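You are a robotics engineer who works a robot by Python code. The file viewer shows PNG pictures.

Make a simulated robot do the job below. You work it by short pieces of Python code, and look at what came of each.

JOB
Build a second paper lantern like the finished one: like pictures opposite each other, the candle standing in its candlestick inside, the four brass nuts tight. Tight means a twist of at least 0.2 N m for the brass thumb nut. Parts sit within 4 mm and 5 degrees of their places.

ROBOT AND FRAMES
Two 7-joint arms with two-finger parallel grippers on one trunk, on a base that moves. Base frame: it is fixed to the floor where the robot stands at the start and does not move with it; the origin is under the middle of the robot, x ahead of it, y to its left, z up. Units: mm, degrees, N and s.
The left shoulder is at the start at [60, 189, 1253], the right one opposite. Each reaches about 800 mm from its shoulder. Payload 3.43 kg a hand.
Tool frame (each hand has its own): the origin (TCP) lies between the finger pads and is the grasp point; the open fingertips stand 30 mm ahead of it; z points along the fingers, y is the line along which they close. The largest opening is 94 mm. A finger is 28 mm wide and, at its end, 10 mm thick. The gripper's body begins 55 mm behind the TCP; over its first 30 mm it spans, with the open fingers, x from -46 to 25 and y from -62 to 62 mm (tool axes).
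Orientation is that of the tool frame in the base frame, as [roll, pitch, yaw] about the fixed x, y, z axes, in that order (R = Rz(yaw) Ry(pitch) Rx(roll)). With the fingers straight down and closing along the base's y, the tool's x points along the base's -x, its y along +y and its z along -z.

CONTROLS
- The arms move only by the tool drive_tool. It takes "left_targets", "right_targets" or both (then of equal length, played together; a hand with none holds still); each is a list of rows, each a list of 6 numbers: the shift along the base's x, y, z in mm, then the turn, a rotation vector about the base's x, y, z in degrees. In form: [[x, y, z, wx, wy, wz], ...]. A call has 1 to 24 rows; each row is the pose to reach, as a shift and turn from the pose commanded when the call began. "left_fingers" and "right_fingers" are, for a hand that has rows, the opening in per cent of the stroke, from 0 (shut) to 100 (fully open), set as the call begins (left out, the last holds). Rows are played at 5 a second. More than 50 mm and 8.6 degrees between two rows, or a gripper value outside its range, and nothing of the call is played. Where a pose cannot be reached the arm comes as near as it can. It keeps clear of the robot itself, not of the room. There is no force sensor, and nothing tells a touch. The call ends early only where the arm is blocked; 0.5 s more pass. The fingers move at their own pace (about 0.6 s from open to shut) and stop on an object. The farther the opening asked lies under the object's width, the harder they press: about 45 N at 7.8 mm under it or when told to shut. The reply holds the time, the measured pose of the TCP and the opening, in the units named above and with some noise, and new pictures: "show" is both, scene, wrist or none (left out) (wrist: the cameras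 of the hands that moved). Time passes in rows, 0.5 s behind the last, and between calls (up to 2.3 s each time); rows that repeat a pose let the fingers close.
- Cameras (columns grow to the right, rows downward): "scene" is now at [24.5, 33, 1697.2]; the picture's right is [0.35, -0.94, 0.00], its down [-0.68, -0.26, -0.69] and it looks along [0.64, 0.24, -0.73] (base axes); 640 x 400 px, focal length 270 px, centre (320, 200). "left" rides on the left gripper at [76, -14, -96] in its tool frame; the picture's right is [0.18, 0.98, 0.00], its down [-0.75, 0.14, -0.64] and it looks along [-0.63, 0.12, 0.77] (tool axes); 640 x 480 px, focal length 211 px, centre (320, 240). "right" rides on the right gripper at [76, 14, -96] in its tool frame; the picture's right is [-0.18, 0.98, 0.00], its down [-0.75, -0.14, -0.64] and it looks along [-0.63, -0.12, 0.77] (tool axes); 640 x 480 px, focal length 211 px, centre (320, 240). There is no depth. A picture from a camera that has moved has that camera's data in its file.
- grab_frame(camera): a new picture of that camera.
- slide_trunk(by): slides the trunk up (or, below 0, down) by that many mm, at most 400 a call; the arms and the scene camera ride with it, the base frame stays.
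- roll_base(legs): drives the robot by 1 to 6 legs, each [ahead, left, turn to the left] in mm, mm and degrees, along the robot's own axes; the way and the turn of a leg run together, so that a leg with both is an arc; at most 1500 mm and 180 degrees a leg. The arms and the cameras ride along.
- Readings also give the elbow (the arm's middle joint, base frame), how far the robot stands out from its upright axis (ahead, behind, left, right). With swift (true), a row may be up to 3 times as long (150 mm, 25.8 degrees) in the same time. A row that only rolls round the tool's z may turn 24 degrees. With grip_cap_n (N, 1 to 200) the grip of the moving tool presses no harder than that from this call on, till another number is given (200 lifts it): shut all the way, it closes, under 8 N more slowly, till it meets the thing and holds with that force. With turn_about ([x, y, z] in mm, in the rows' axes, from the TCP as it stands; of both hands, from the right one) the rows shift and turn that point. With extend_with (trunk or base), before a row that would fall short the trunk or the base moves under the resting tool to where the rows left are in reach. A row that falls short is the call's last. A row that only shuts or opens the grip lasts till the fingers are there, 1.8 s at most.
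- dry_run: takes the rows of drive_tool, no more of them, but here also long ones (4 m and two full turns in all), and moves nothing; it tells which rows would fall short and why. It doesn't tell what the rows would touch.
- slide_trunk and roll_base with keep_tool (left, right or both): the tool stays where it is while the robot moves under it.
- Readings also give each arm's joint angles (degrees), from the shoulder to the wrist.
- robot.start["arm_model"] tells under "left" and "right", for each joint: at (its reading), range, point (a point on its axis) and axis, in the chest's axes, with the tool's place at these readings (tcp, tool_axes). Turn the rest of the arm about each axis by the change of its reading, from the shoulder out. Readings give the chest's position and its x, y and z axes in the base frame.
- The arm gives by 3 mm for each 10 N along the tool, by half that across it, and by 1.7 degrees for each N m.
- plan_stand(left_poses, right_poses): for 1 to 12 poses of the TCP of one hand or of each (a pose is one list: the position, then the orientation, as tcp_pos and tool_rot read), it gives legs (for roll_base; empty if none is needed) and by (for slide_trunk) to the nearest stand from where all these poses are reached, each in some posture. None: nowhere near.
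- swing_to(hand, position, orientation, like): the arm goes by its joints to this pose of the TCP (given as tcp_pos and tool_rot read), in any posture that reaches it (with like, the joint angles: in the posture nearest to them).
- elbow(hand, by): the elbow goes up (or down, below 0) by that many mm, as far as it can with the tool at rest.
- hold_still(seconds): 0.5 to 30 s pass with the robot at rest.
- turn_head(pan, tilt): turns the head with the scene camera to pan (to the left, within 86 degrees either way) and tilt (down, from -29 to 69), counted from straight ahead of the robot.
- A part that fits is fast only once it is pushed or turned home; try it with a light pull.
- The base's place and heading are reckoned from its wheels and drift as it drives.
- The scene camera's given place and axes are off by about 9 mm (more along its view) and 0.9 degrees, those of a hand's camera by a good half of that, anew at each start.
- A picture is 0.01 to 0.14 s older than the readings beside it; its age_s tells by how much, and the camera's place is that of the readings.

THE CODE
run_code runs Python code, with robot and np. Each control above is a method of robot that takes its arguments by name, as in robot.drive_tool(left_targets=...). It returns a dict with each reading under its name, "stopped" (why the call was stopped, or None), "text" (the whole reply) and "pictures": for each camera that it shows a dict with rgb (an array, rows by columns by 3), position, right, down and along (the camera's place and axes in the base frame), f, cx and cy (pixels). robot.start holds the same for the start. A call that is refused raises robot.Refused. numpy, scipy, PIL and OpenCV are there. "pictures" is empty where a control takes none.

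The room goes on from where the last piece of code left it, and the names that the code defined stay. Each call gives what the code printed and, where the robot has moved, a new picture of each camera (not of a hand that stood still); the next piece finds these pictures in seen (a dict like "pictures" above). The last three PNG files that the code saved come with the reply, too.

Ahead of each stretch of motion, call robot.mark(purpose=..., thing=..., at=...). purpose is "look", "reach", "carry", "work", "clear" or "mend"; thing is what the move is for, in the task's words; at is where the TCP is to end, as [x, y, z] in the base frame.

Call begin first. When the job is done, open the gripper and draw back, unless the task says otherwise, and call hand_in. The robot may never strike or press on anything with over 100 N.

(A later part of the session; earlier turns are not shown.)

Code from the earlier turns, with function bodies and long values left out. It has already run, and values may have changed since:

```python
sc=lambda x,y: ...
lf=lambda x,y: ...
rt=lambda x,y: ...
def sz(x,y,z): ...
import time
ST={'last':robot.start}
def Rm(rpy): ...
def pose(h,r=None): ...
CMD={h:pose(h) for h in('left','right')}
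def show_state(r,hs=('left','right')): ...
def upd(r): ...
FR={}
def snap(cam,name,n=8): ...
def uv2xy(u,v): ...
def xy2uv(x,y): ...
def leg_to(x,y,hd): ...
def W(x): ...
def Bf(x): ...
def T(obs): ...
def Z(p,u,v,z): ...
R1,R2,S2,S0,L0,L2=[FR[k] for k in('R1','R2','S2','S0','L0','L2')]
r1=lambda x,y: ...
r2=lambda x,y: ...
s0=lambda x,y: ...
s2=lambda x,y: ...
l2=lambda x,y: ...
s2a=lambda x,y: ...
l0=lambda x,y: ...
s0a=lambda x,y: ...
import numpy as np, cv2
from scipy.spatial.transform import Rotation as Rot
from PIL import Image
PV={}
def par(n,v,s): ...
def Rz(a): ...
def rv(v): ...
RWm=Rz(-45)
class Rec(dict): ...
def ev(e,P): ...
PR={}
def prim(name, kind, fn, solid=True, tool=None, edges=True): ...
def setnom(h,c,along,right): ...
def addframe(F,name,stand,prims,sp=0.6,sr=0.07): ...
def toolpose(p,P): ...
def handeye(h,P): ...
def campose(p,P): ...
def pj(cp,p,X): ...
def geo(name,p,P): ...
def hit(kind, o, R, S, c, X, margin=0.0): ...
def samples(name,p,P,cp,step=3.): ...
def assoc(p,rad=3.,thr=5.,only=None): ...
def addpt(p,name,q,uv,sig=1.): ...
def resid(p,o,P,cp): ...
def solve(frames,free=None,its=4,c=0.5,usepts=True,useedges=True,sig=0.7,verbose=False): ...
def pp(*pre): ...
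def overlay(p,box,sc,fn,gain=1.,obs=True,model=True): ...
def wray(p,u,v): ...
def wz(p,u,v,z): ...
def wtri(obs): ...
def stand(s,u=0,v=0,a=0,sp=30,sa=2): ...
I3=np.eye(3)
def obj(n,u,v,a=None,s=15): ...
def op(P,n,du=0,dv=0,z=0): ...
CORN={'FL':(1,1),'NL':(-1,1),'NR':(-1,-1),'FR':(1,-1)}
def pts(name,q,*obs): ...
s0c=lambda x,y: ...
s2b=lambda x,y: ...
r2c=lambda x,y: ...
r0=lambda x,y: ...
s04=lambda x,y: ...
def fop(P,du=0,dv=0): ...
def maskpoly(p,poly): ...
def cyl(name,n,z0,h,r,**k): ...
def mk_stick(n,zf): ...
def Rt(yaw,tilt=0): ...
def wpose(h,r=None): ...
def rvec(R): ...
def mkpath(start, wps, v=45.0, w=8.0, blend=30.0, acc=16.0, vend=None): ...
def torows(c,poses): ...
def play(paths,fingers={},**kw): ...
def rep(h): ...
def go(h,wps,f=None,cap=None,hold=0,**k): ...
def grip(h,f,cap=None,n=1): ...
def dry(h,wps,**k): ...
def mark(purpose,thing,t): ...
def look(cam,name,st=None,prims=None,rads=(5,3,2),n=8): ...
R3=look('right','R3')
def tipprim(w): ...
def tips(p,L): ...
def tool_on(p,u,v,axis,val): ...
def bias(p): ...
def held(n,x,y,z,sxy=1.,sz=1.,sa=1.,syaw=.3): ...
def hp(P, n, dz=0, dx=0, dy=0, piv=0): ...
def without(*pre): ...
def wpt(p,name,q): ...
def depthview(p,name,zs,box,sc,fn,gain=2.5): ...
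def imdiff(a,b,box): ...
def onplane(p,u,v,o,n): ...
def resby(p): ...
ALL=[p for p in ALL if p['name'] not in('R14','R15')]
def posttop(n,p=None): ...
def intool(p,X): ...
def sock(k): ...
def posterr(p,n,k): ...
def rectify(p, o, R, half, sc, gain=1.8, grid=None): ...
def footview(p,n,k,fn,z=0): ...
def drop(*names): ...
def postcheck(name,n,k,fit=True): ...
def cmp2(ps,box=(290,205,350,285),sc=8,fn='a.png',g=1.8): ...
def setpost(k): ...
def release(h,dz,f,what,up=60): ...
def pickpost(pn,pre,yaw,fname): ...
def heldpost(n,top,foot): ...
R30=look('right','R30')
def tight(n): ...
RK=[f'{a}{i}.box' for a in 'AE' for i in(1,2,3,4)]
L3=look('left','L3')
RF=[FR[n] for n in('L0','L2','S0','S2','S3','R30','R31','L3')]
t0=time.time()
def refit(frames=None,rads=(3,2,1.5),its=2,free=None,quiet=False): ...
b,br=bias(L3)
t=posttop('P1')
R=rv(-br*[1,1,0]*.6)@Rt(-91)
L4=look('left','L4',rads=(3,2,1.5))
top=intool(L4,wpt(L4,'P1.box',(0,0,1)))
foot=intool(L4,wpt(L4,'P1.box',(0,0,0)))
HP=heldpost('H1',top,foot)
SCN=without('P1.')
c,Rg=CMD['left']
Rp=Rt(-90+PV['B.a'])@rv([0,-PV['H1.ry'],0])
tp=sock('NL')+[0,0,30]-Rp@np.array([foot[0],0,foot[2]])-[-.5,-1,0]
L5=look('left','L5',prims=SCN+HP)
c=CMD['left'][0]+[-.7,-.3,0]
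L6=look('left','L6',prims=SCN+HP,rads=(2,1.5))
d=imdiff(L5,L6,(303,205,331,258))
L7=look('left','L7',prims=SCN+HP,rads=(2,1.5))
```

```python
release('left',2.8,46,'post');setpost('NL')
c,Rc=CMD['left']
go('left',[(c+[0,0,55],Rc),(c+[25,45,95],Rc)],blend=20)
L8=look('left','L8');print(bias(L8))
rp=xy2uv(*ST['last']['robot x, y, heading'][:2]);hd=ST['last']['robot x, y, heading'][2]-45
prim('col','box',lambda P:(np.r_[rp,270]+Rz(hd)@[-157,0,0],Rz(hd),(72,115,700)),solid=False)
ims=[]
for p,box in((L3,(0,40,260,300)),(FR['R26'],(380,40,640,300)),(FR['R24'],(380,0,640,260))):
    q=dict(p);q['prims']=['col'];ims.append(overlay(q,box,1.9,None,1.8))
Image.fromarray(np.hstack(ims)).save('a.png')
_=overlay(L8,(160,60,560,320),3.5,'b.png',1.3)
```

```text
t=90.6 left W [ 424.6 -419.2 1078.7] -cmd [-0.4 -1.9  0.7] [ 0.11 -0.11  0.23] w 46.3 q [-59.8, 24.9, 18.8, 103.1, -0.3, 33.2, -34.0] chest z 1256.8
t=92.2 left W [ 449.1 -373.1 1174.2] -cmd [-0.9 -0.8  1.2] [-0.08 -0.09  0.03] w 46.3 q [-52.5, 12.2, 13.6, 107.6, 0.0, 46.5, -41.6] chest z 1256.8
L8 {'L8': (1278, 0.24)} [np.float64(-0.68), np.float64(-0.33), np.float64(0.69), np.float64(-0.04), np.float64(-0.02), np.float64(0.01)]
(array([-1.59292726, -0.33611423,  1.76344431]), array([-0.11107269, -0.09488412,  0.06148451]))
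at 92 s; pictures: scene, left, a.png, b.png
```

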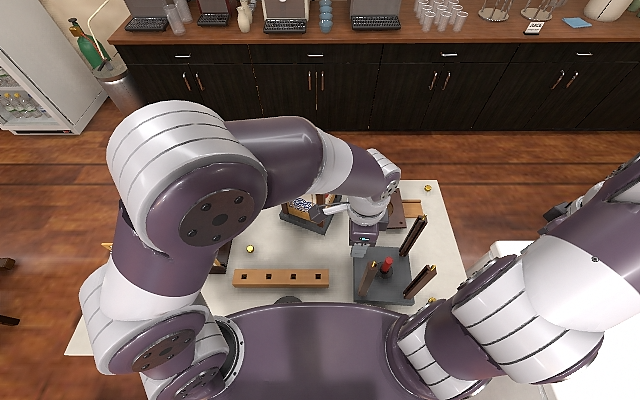

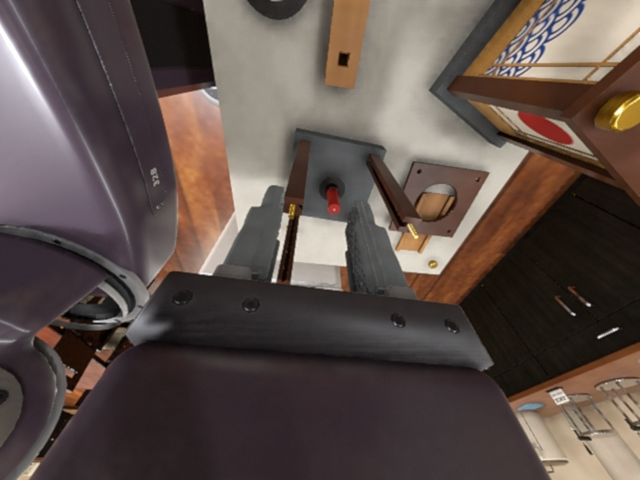

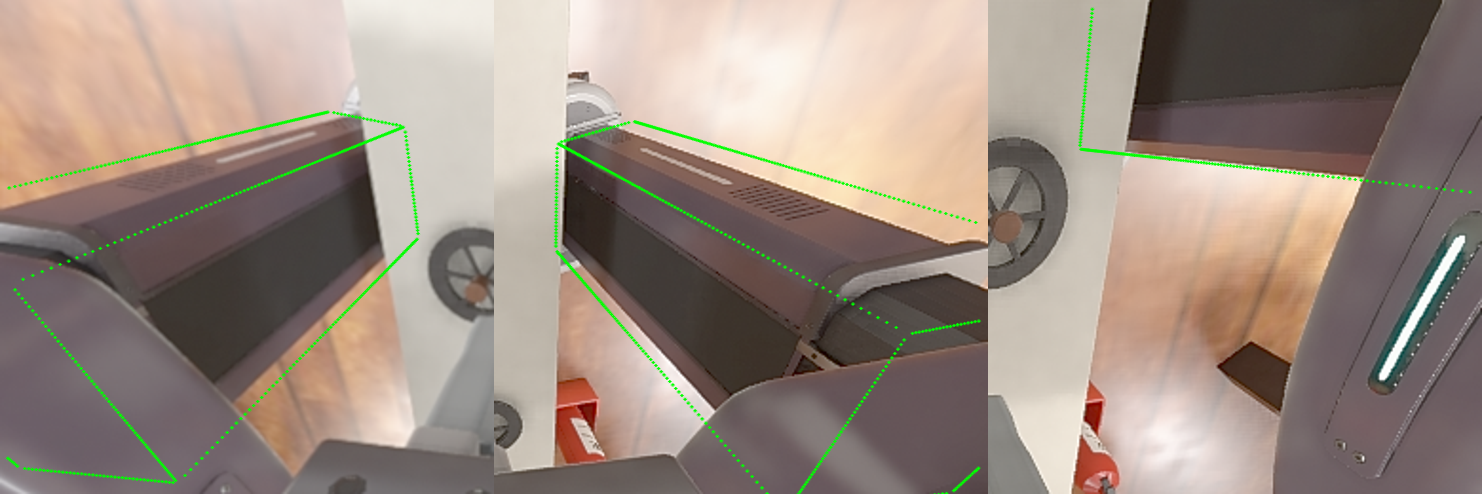

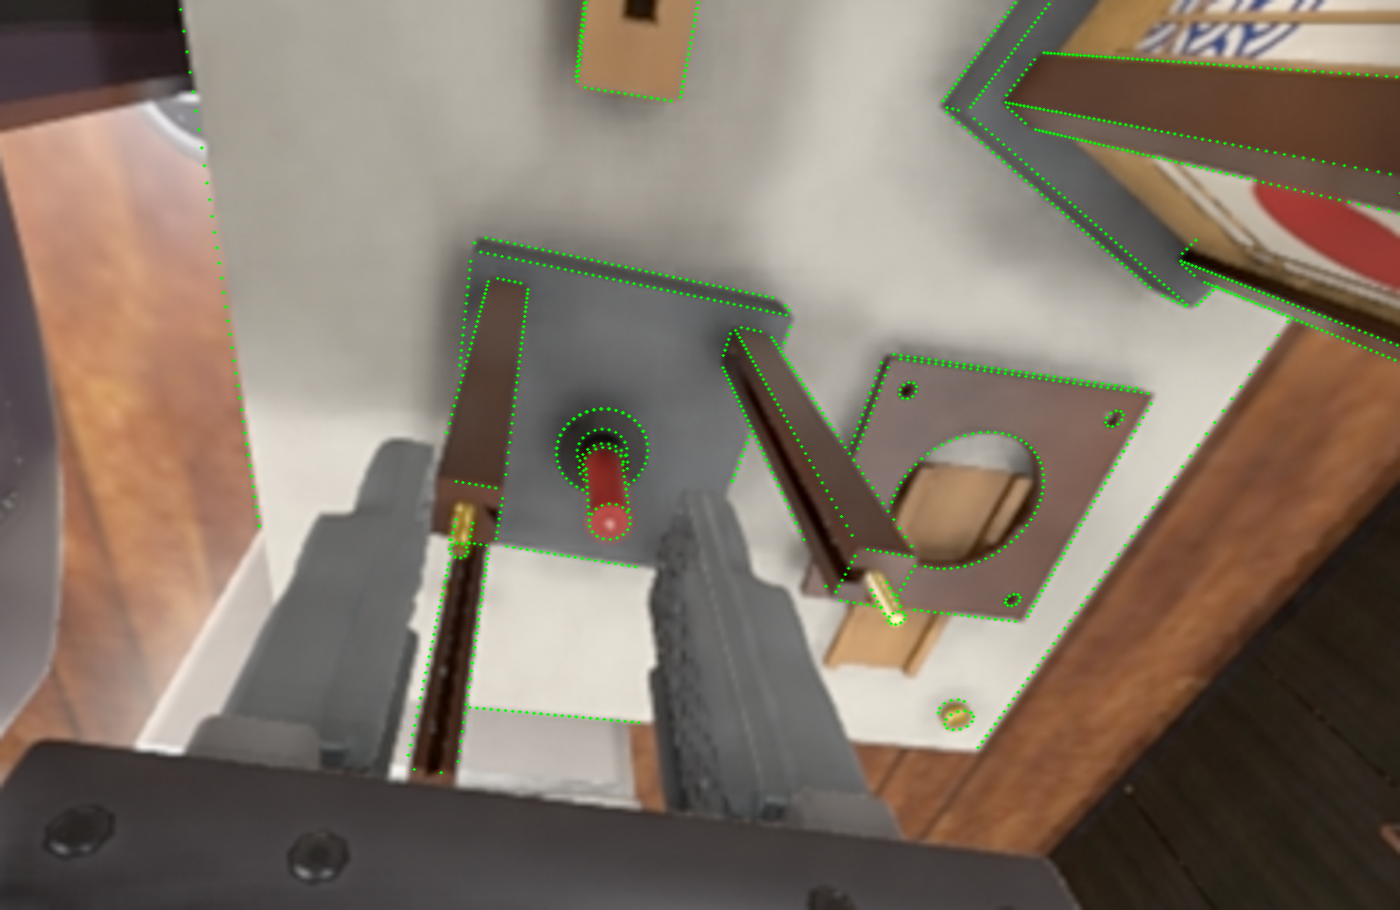

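```python
ST['X']=(I3,np.zeros(3))
def wpose(h,r=None):
    r=r or ST['last'];A,b=ST['X'];return A@RWm@np.array(r[h+'_tcp_pos'])+b,A@RWm@Rot.from_euler('xyz',r[h+'_tool_rot'],degrees=True).as_matrix()
def torows(c,poses):
    M=RWm.T@ST['X'][0].T;return [[float(x) for x in np.r_[M@(t-c[0]),M@rvec(R@c[1].T)]] for t,R in poses]
def mark(purpose,thing,t):
    A,b=ST['X'];robot.mark(purpose=purpose,thing=thing,at=[round(float(x),1) for x in RWm.T@A.T@(np.array(t,float)-b)])
def rpose():
    x,y,h=ST['last']['robot x, y, heading'];A,b=ST['X'];return (A@RWm@[x,y,0]+b)[:2],h-45+np.degrees(np.arctan2(A[1,0],A[0,0]))
def shoulder(h):
    p,a=rpose();return p+(Rz(a)@[60,189 if h=='left' else -189,0])[:2]
def roll(u,v,a):
    p,a0=rpose();th=np.radians(a-a0);d=Rz(-a0-(a-a0)/2)@[u-p[0],v-p[1],0];k=1 if abs(th)<1e-6 else th/(2*np.sin(th/2))
    leg=[float(k*d[0]),float(k*d[1]),float(a-a0)];print('leg',np.round(leg,1))
    r=upd(robot.roll_base(legs=[leg]));print('stopped',r['stopped'],'robot',rpose(),r['time_s']);return r
def register(name,shots,prims=None):
    # shots: [(camera, frame name)]; a new stand, started from the last one's correction
    A,b=ST['X'];piv=RWm@np.r_[ST['last']['robot x, y, heading'][:2],0];d=A@piv+b-piv
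    stand(name,d[0],d[1],np.degrees(np.arctan2(A[1,0],A[0,0])),10,1);ST['stand']=name
    ps=[look(c,n,prims=prims if (prims is not None and c!='scene') else None,rads=()) for c,n in shots]
    for rad in(12,9,6,4,3,2,1.5):
        for p in ps: assoc(p,rad,thr=8)
        s=solve(ps,free=lambda n:n.startswith(name+'.') or (rad<5 and n.split('.')[0] in[x[1] for x in shots]),its=3,c=max(rad/4,.5))
    print(s);pp(name+'.');setX(name,piv)
    for h in('left','right'): CMD[h]=wpose(h)
    for p in ps:
        if p['cam'] in CMD: CMD[p['cam']]=toolpose(p,PV);p['cmd']=CMD[p['cam']]
    print('robot',rpose(),'shoulders',shoulder('left').round(),shoulder('right').round());return ps
def setX(name,piv):
    A=Rz(PV[name+'.a']);ST['X']=(A,piv-A@piv+[PV[name+'.u'],PV[name+'.v'],0])
mark('reach','skirt board',[836,259,861])
r=roll(252,-188,-30)
L9,R36=register('s2',[('left','L9'),('right','R36')])
_=overlay(L9,(0,0,640,340),2.2,'a.png',1.2);_=overlay(R36,(160,0,640,400),2.4,'b.png',1.2)
```

```text
leg [ 55.9 106.6 -29.6]
stopped None robot (array([ 254.27559851, -194.17152211]), np.float64(-29.5)) 94.2
{'L9': (1084, 0.28), 'R36': (1123, 0.16)}
s2.u=0.79(0.54)  s2.v=0.59(0.45)  s2.a=-0.39(0.05)
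robot (array([ 255.0640198 , -193.58120029]), np.float64(-29.887735635586726)) shoulders [401. -60.] [ 213. -387.]
at 94 s; pictures: scene, right, left, a.png, b.png
```

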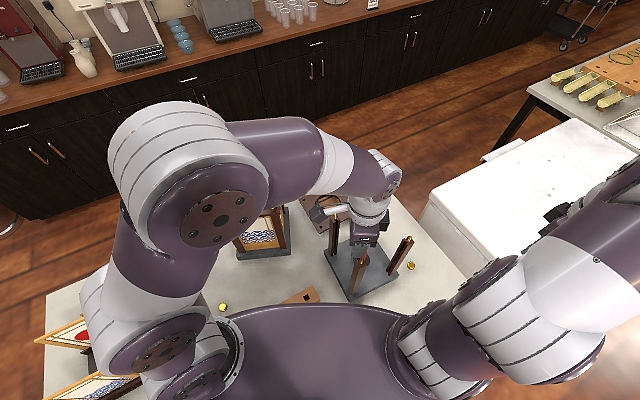

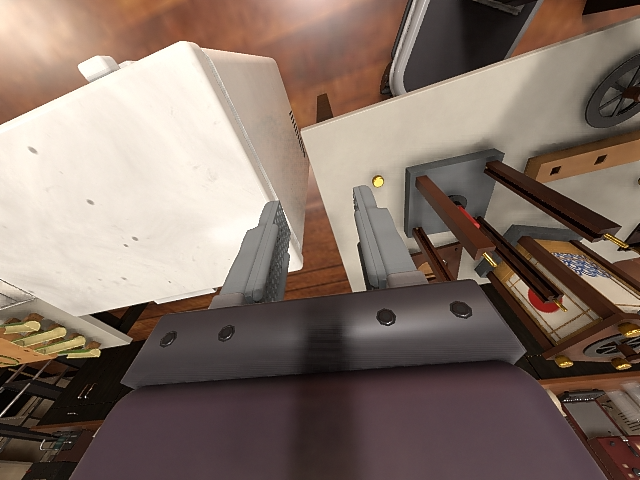

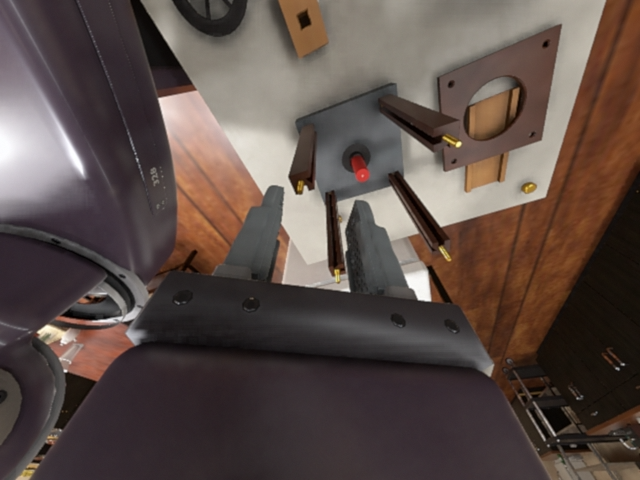

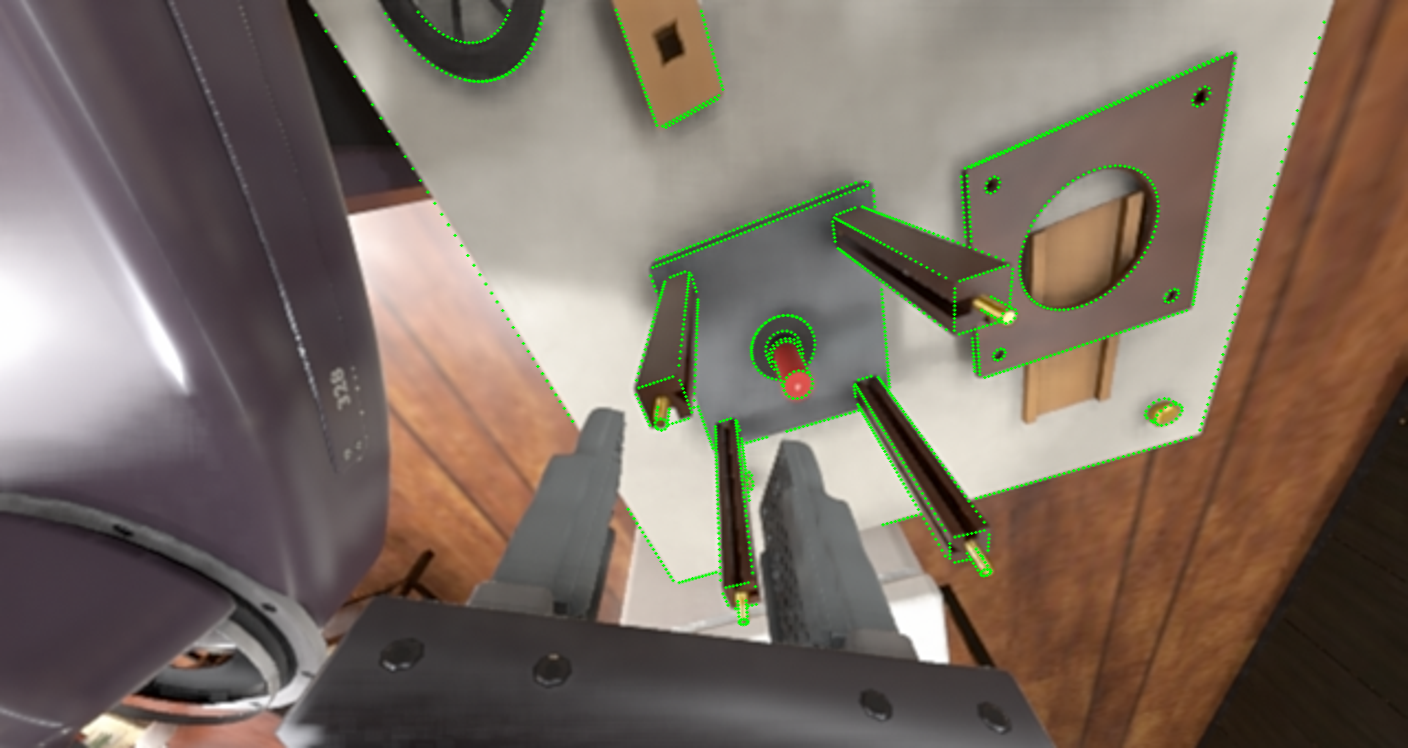

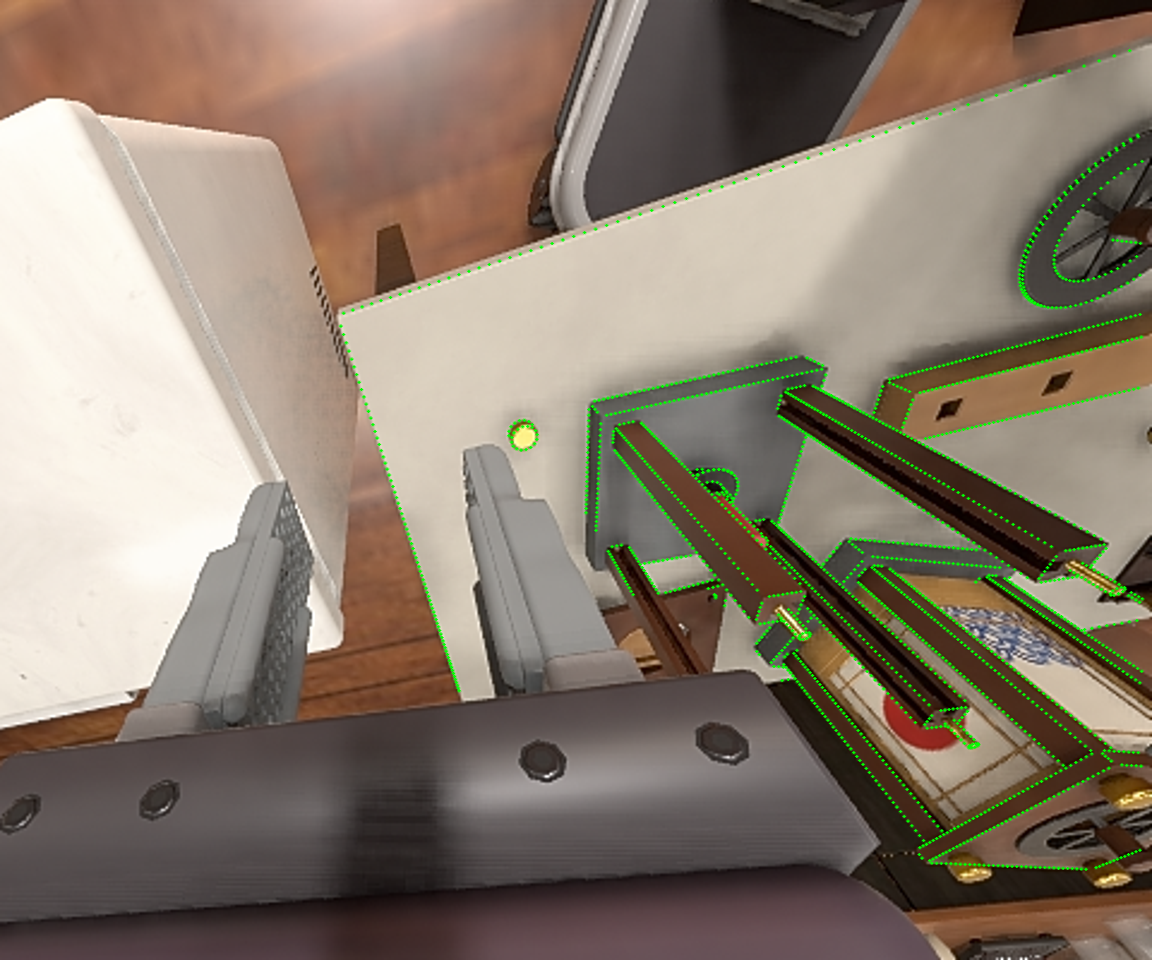

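```python
drop('S0','S3','R4','R17','R31','L4')
for k in CORN:
    par('Q'+k+'.z',0.8,.3);par('Q'+k+'.a',0,.6)
refit(rads=(2,1.5));pp('Q','left','s2','B.','T.z')
def qtop(k): return wpt(L9,'Q'+k+'.box',(0,0,1))
def inB(X): return (Rz(-PV['B.a'])@(X-[PV['B.u'],PV['B.v'],0])).round(2)
print({k:inB(qtop(k)) for k in CORN})
tE=wpt(L9,'E4.box',(0,0,1));Rg=Rt(-91.1)
wp=[(np.array([640,-130,1160.]),Rt(-108)),(np.array([795,205,1080.]),Rg),(tE+[0,0,105],Rg),(tE+[0,0,75],Rg)]
dry('left',wp+[(tE+[0,0,14],Rg)])
mark('reach','skirt board',tE+[0,0,14])
go('left',wp,f=32,blend=40)
L10=look('left','L10',prims=SCN);print(bias(L10))
_=overlay(L10,(0,0,640,340),2.2,'a.png',1.2)
```

```text
{'R0': (956, 0.16), 'R1': (793, 0.23), 'L0': (1187, 0.19), 'S2': (1128, 0.18), 'R2': (1071, 0.14), 'L2': (1135, 0.18), 'R3': (1444, 0.18), 'R5': (1029, 0.14), 'R11': (750, 0.11), 'R13': (1163, 0.2), 'R16': (1456, 0.13), 'R24': (1296, 0.15), 'R30': (2094, 0.17), 'L3': (1137, 0.19), 'L5': (1185, 0.18), 'L8': (1267, 0.21), 'L9': (1161, 0.23), 'R36': (1246, 0.13)}
left.e0=1.45(0.25)  left.e1=1.85(0.17)  left.e2=-1.20(0.44)  left.e3=0.41(0.03)  left.e4=-0.03(0.04)  left.e5=-0.14(0.04)  left.f=-0.00(0.00)  T.z=801.38(0.42)  B.u=488.89(0.23)  B.v=-493.47(0.21)  B.a=-4.74(0.04)  B.s=91.93(0.06)  B.h=33.80(0.10)  B.p=69.95(0.05)  B.k=7.27(0.04)  B.r=16.58(0.12)  QFR.du=0.05(0.15)  QFR.dv=-0.11(0.17)  QFR.a=0.13(0.42)  QFR.tu=0.04(0.09)  QFR.tv=-0.23(0.19)  QFR.z=0.76(0.28)  QNR.du=-0.14(0.13)  QNR.dv=-0.01(0.17)  QNR.a=0.05(0.45)  QNR.tu=-0.01(0.07)  QNR.tv=-0.07(0.09)  QNR.z=0.77(0.22)  QFL.du=0.02(0.16)  QFL.dv=0.01(0.14)  QFL.a=-0.12(0.38)  QFL.tu=0.02(0.07)  QFL.tv=0.06(0.06)  QFL.z=0.87(0.21)  QNL.du=-0.05(0.17)  QNL.dv=0.03(0.18)  QNL.a=-0.13(0.52)  QNL.tu=0.07(0.07)  QNL.tv=0.02(0.08)  QNL.z=0.76(0.21)  s2.u=0.80(0.61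)  s2.v=0.66(0.56)  s2.a=-0.38(0.05)
{'FL': array([  70.04,   70.21, 1066.41]), 'NL': array([ -69.72,   70.07, 1066.3 ]), 'NR': array([ -70.08,  -70.23, 1066.31]), 'FR': array([  70.24,  -70.97, 1066.29])}
every row is in reach
t=99.2 left W [838.3 260.2 921. ] -cmd [ 1.7  1.2 -1.4] [-0.3   0.01 -0.19] w 32.0 q [65.6, 76.4, 7.2, 47.6, 0.1, 49.0, -127.4] chest z 1256.8
L10 {'L10': (605, 0.51)} [np.float64(-1.34), np.float64(-1.38), np.float64(-0.69), np.float64(0.06), np.float64(0.13), np.float64(0.15)]
(array([ 0.78414407,  1.60684881, -2.27837072]), array([-0.1459459 ,  0.19024737, -0.06542786]))
at 99 s; pictures: scene, right, left, a.png
```

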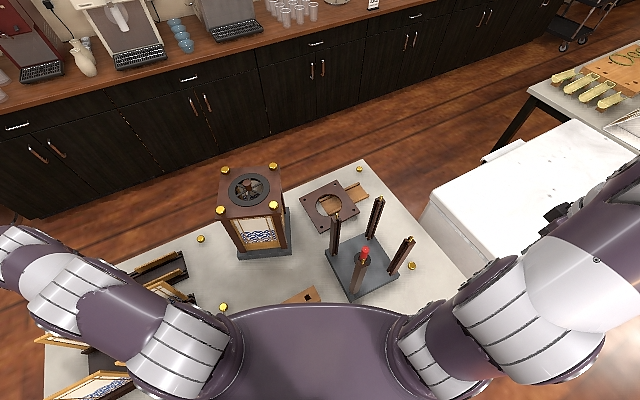

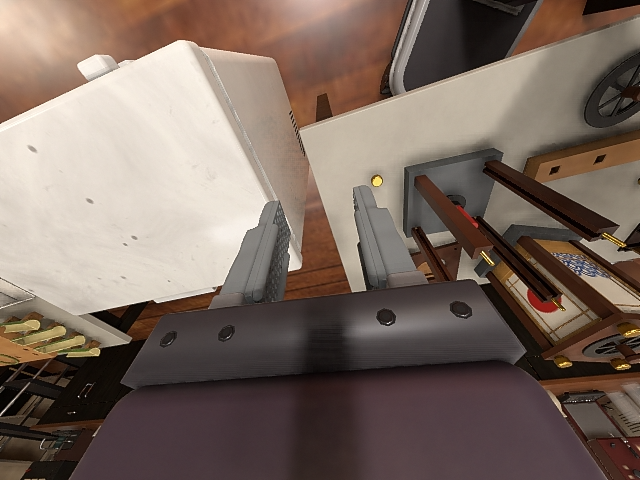

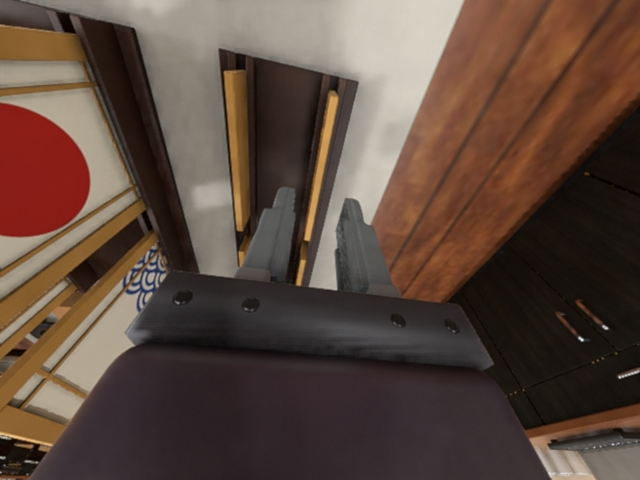

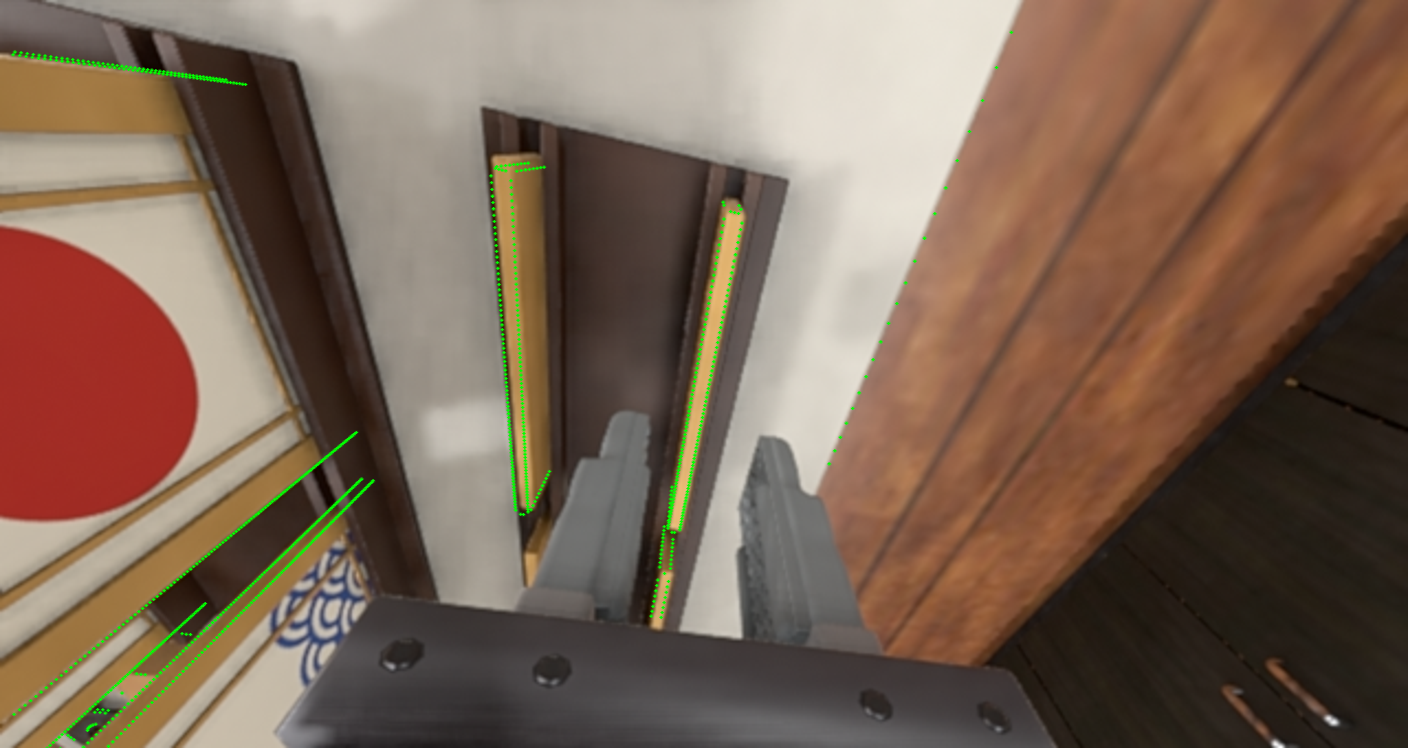

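```python
print(wz(L10,483/2.2,107/2.2,805.4),wz(L10,788/2.2,180/2.2,805.4),wz(L10,292/2.2,61/2.2,805.4),wz(L3,752/2.2,154/2.2,805.4),wz(L3,985/2.2,210/2.2,805.4),wz(L3,1053/2.2,229/2.2,805.4),wz(L3,1178/2.2,257/2.2,805.4))
for z in(815,820,825,830): print(z,[wz(L10,x/2.2,y/2.2,z) for x,y in((499,113),(517,117),(541,122),(557,126),(710,164),(727,168),(746,173),(762,176))])
for z in(835,840,845,850): print(z,[wz(L10,x/2.2,y/2.2,z) for x,y in((104,24),(125,26),(154,34),(174,38))])
_=overlay(L10,(205,35,375,135),8,'a.png',1.8,model=False)
```

```text
[750.1 335.3 805.4] [857.8 333.3 805.4] [690.3 336.5 805.4] [505.8  33.1 805.4] [685.4  30.6 805.4] [743.3  28.2 805.4] [853.   27.8 805.4]
815 [array([758.6, 334.8, 815. ]), array([764.3, 334.8, 815. ]), array([772. , 334.8, 815. ]), array([777.1, 334.7, 815. ]), array([828.7, 333.4, 815. ]), array([834.7, 333.3, 815. ]), array([841.5, 333. , 815. ]), array([847.2, 333.1, 815. ])]
820 [array([760.3, 334.9, 820. ]), array([765.8, 334.9, 820. ]), array([773.3, 334.9, 820. ]), array([778.4, 334.8, 820. ]), array([828.7, 333.5, 820. ]), array([834.5, 333.4, 820. ]), array([841.1, 333.2, 820. ]), array([846.7, 333.3, 820. ])]
825 [array([761.9, 335. , 825. ]), array([767.4, 335. , 825. ]), array([774.7, 335. , 825. ]), array([779.6, 334.9, 825. ]), array([828.6, 333.6, 825. ]), array([834.3, 333.5, 825. ]), array([840.8, 333.3, 825. ]), array([846.2, 333.4, 825. ])]
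830 [array([763.6, 335.1, 830. ]), array([768.9, 335.1, 830. ]), array([776. , 335.1, 830. ]), array([780.8, 335. , 830. ]), array([828.6, 333.8, 830. ]), array([834.1, 333.7, 830. ]), array([840.4, 333.4, 830. ]), array([845.7, 333.5, 830. ])]
835 [array([661.8, 336. , 835. ]), array([667.2, 336.5, 835. ]), array([674.1, 336.2, 835. ]), array([679.1, 336.3, 835. ])]
840 [array([666.4, 336.1, 840. ]), array([671.6, 336.6, 840. ]), array([678.3, 336.2, 840. ]), array([683.2, 336.3, 840. ])]
845 [array([670.9, 336.2, 845. ]), array([676. , 336.7, 845. ]), array([682.5, 336.3, 845. ]), array([687.2, 336.4, 845. ])]
850 [array([675.4, 336.2, 850. ]), array([680.4, 336.7, 850. ]), array([686.7, 336.4, 850. ]), array([691.3, 336.4, 850. ])]
at 99 s; pictures: a.png
```

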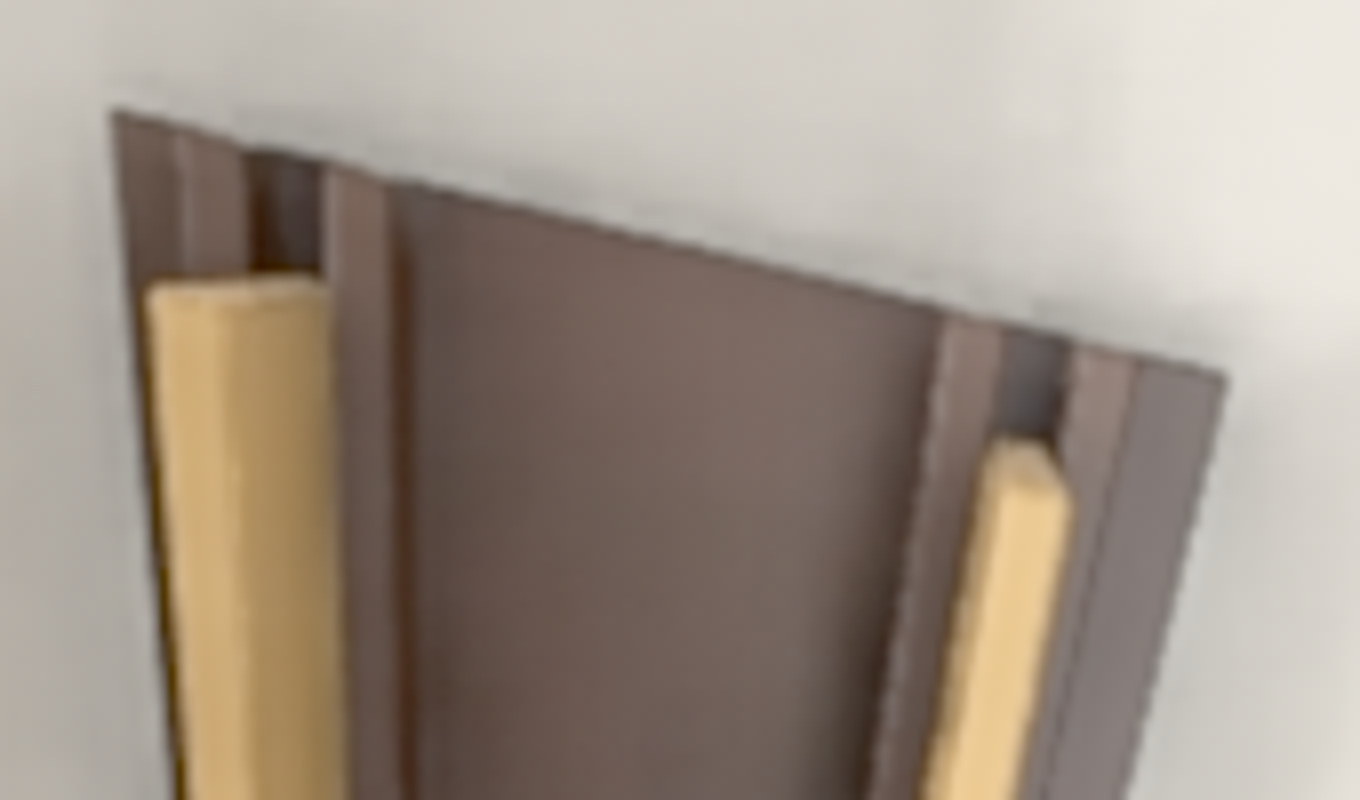

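```python
obj('RE',801,181.3,-1.15,s=3);par('RE.su',54,2);par('RE.sv',153,2);par('RE.d',34.7,1);par('RE.h',14,3)
obj('RA',598,184.5,-1.15,s=3);par('RA.su',89.5,2);par('RA.d',70,1);par('RA.h',33,4);par('RE.g',6.3,.5);par('RE.t',2.8,.4)
new=[]
for n in('RE','RA'):
    prim(n+'.plate','box',lambda P,n=n:(*op(P,n),(P[n+'.su'],P['RE.sv'],P['E.z'])),edges='nobot');PR[n+'.plate']['floor']=1;new.append(n+'.plate')
    for i,(a,b) in enumerate(((1,1),(1,-1),(-1,1),(-1,-1))):
        prim(f'{n}.r{i}','box',lambda P,n=n,a=a,b=b:(*op(P,n,a*P[n+'.d']+b*P['RE.g'],0,P['E.z']),(P['RE.t'],P['RE.sv'],P[n+'.h'])),edges='nobot');new.append(f'{n}.r{i}');PR[new[-1]]['floor']=1
SCN+=new;RF=[FR[n] for n in('L0','L2','S2','R30','L3','L10')]
for p in RF: p['prims']=p['prims']+new
PV['E2.v']=260.5;PV['E2.u']=768
refit(RF,rads=(3,3,2,1.5),free=lambda n:n[0] in'AE' or n.startswith(('RE','RA','L10','T.s','T.u')));pp('RE','RA','E','A.','L10');resby(L10);print(bias(L10))
_=overlay(L10,(0,0,420,300),3.3,'a.png',1.4)
```

```text
{'L0': (1513, 0.26), 'L2': (1323, 0.22), 'S2': (1389, 0.21), 'R30': (2420, 0.19), 'L3': (1436, 0.21), 'L10': (1198, 0.16)}
A.w=64.94(0.06)  A.t=2.96(0.03)  A.h=190.16(0.14)  A.z=4.00(0.00)  E.t=2.95(0.04)  E.h=40.83(0.31)  E.z=4.00(0.00)  E1.u=765.13(0.60)  E1.v=101.21(0.62)  E1.a=-1.33(0.84)  E2.u=768.07(0.18)  E2.v=260.88(0.22)  E2.a=-0.99(0.11)  E3.u=834.17(0.29)  E3.v=100.53(0.34)  E3.a=-1.20(0.21)  E4.u=837.55(0.19)  E4.v=259.22(0.30)  E4.a=-1.11(0.10)  L10.n0=-1.06(0.18)  L10.n1=-1.19(0.19)  L10.n2=-0.14(0.23)  L10.n3=0.11(0.04)  L10.n4=0.08(0.04)  L10.n5=0.09(0.03)  RE.u=801.21(0.17)  RE.v=180.68(0.12)  RE.a=-1.18(0.06)  RE.su=54.67(0.09)  RE.sv=154.19(0.09)  RE.d=34.72(0.14)  RE.h=13.49(0.37)  RA.u=597.94(0.10)  RA.v=184.64(0.10)  RA.a=-1.08(0.03)  RA.su=90.87(0.12)  RA.d=70.85(0.08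)  RA.h=33.02(0.21)  RE.g=5.75(0.09)  RE.t=2.00(0.07)
L10 {'T.box': (22, 0.09), 'A1.box': (40, 0.23), 'A3.box': (171, 0.14), 'A4.box': (134, 0.23), 'E2.box': (117, 0.11), 'E3.box': (24, 0.29), 'E4.box': (108, 0.11), 'RE.plate': (155, 0.07), 'RE.r0': (9, 0.71), 'RE.r1': (50, 0.56), 'RE.r2': (63, 0.3), 'RA.plate': (108, 0.14), 'RA.r0': (121, 0.63), 'RA.r1': (42, 0.66), 'RA.r2': (16, 0.19)}
(array([ 1.06642178,  1.79338472, -1.735649  ]), array([-0.08941619,  0.13974826, -0.1294954 ]))
at 99 s; pictures: a.png
```

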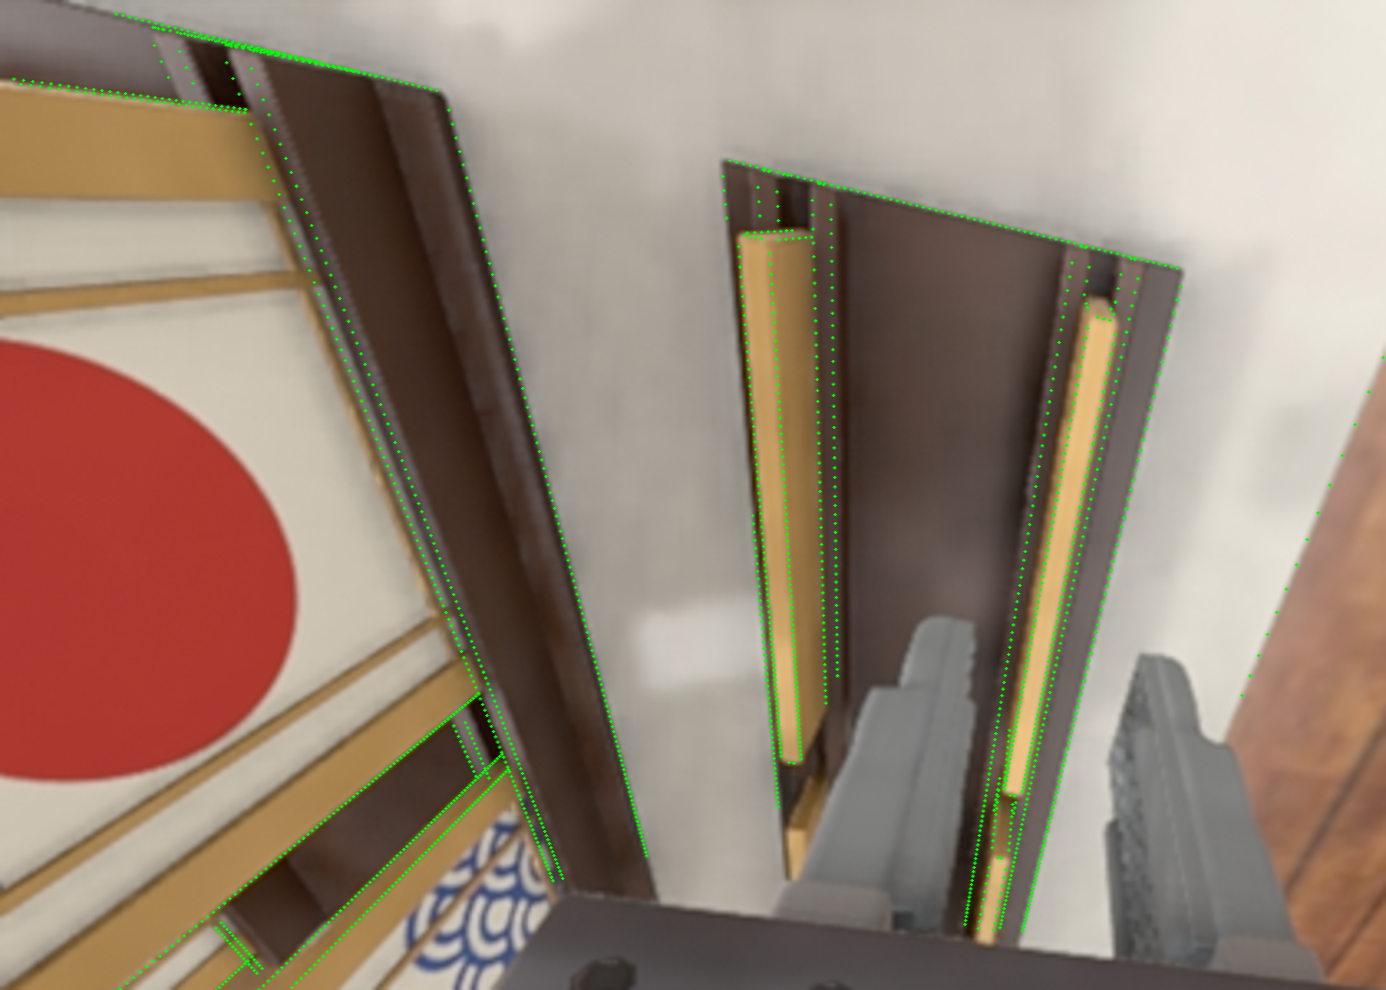

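```python
for n in PR:
    if n.startswith(('RE.r','RA.r')): PR[n]['edges']=False
par('RE.t',2.7,0);par('RE.g',6.3,0)
for p in RF: assoc(p,1.5)
def pickflat(n,pre,fname,dz=13.5,yaw=-90):
    b,br=bias(pre);t=wpt(pre,n+'.box',(0,0,1));R=rv(-br*.6)@Rt(yaw+PV[n+'.a'])
    go('left',[(t+[0,0,dz]-b*[.8,.8,.8],R)],v=25)
    p=look('left',fname,rads=(3,2,1.5));refit([p,pre],rads=(1.5,),free=lambda m:m.startswith((n+'.',fname+'.',pre['name']+'.')),quiet=True)
    top=intool(p,wpt(p,n+'.box',(0,0,1)));foot=intool(p,wpt(p,n+'.box',(0,0,0)));e1=intool(p,wpt(p,n+'.box',(0,1,1)));e2=intool(p,wpt(p,n+'.box',(0,-1,1)))
    print('top',top,'foot',foot,'ends',e1,e2);return p,top,foot
L11,top,foot=pickflat('E4',L10,'L11')
assert abs(top[0])<2.5 and abs(top[1])<2.5 and 11<top[2]<16
grip('left',0,cap=200)
L12=look('left','L12',rads=(2,1.5));drop('L12');print(bias(L12))
cmp2([L11,L12],(280,40,380,300),4.5,g=1.3)
```

```text
t=101.2 left W [837.8 255.9 858.6] -cmd [ 1.1 -1.9 -2.5] [-0.25  0.19 -0.46] w 32.0 q [65.3, 87.6, 5.4, 39.3, 0.1, 47.8, -127.0] chest z 1256.8
L11 {'L11': (560, 0.2)} [np.float64(-1.46), np.float64(-0.38), np.float64(-1.08), np.float64(0.05), np.float64(-0.09), np.float64(0.13)]
top [ 2.85  1.13 12.35] foot [ 2.95  1.22 53.18] ends [67.79  0.99 12.19] [-62.09   1.28  12.5 ]
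Traceback (most recent call last):
  File "code63", line 13, in <module>
    assert abs(top[0])<2.5 and abs(top[1])<2.5 and 11<top[2]<16
           ^^^^^^^^^^^^^^^^^^^^^^^^^^^^^^^^^^^^^^^^^^^^^^^^^^^^
AssertionError
at 101 s; pictures: scene, left
```

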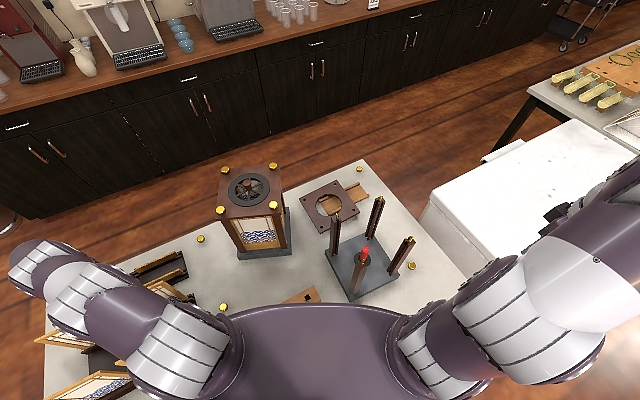

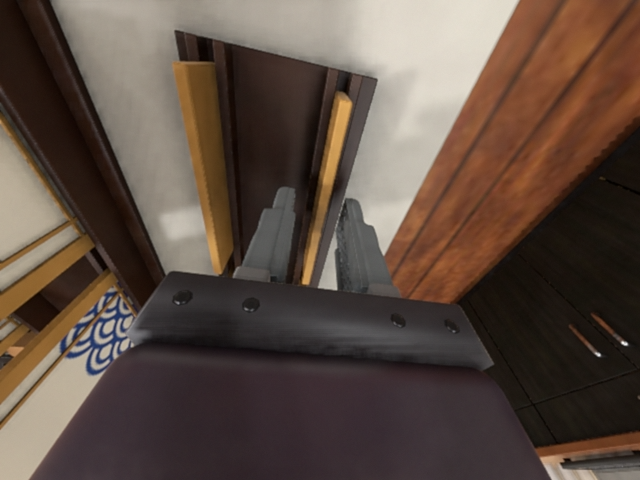

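```python
grip('left',0,cap=200)
def heldflat(n,top,foot,kind):
    H='E.h' if kind=='E' else 'A.h';Tk='E.t' if kind=='E' else 'A.t'
    par(n+'.x',top[0],.5);par(n+'.y',0,.2);par(n+'.z',foot[2],.4);par(n+'.rx',0,.1 if kind=='E' else .05);par(n+'.ry',np.degrees((foot[0]-top[0])/(foot[2]-top[2])),.3);par(n+'.rz',0,.15)
    prim(n+'.box','box',lambda P:(*hp(P,n,piv=13),(P['A.w'],P[Tk],P[H])),tool=1);PR[n+'.box']['finger']=0
    return [n+'.box']
SIDE={'N':('NL','NR',-90),'F':('FL','FR',-90),'L':('NL','FL',0),'R':('NR','FR',0)}
def sidepose(s):
    a,b,yaw=SIDE[s];A,B=qtop(a),qtop(b);d=A-B   # tool x points to the first post
    return (A+B)/2,Rt(np.degrees(np.arctan2(-d[1],-d[0]))),np.linalg.norm(d[:2])
def flaterr(p,n,s,pr=True):
    a,b,_=SIDE[s];m,R,L=sidepose(s);ex=R[:,0];ey=R[:,1];out=[]
    for q,k in((1,a),(-1,b)):
        X=wpt(p,n+'.box',(q,0,0))-(qtop(k)-ex*q*(L/2-PV['A.w']));out.append([X@ex,X@ey,X[2]])
    out=np.array(out);o,Rb,S=geo(n+'.box',p,PV)
    if pr: print('ends off (along, across, height): near',out[0].round(2),'far',out[1].round(2),'lean along/across',np.degrees([Rb[:,2]@ex,Rb[:,2]@ey]).round(2),'span',round(L,2))
    return out
def hover(n,s,hgt,b=np.zeros(3)):
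    m,R,L=sidepose(s);R=R@rv([0,-PV[n+'.ry'],0]);o,_=hp(PV,n,piv=13);return m+[0,0,hgt]-R@o-b,R
HP=heldflat('G4',top,foot,'E');SCN=without('E4.');c,Rg=CMD['left']
tp,Rp=hover('G4','N',27,np.array([-1,-1,1.]));print(tp)
wp=[(c+[0,0,22],Rg,12),(c+[-4,-4,110],Rg),(np.array([790,190,1090.]),Rg),(np.array([640,-130,1168.]),Rt(-93)),(tp+[45,110,14],Rp),(tp+[0,0,10],Rp),(tp,Rp,10)]
dry('left',wp)
mark('carry','skirt board',tp-[0,0,130])
go('left',wp,blend=30)
L13=look('left','L13',prims=SCN+HP);print(bias(L13))
refit([L13,L9,R36,L8],free=lambda n:n.startswith(('G4.','L13.','Q')),rads=(2,1.5));pp('G4')
e=flaterr(L13,'G4','N');_=overlay(L13,(260,30,420,300),4.5,'a.png',1.6)
```

```text
t=101.7 left W [839.  256.4 858.6] -cmd [ 2.3 -1.4 -2.5] [-0.15  0.29  0.04] w 4.8 q [65.2, 87.9, 5.2, 38.9, 0.1, 48.1, -126.7] chest z 1256.8
[ 419.98360776 -489.58011743 1145.49236214]
every row is in reach
t=108.9 left W [ 423.1 -489.1 1145. ] -cmd [ 3.1  0.5 -0.5] [-0.06  0.01  0.1 ] w 4.8 q [-57.2, 26.4, 14.5, 89.6, 0.1, 49.2, -8.1] chest z 1258.7
L13 {'L13': (1062, 0.22)} [np.float64(0.03), np.float64(0.05), np.float64(0.29), np.float64(-0.04), np.float64(-0.01), np.float64(0.01)]
(array([ 2.76437659,  1.58320893, -1.1641213 ]), array([-0.11099268,  0.03067744,  0.09172075]))
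{'L13': (1052, 0.21), 'L9': (1164, 0.21), 'R36': (1245, 0.15), 'L8': (1270, 0.2)}
G4.x=2.64(0.20)  G4.y=-0.28(0.10)  G4.z=53.30(0.39)  G4.rx=0.02(0.09)  G4.ry=0.13(0.26)  G4.rz=-0.02(0.12)
ends off (along, across, height): near [ 2.43  3.17 24.48] far [ 2.43  3.13 24.77] lean along/across [0.13 0.04] span 140.17
at 109 s; pictures: scene, left, a.png
```

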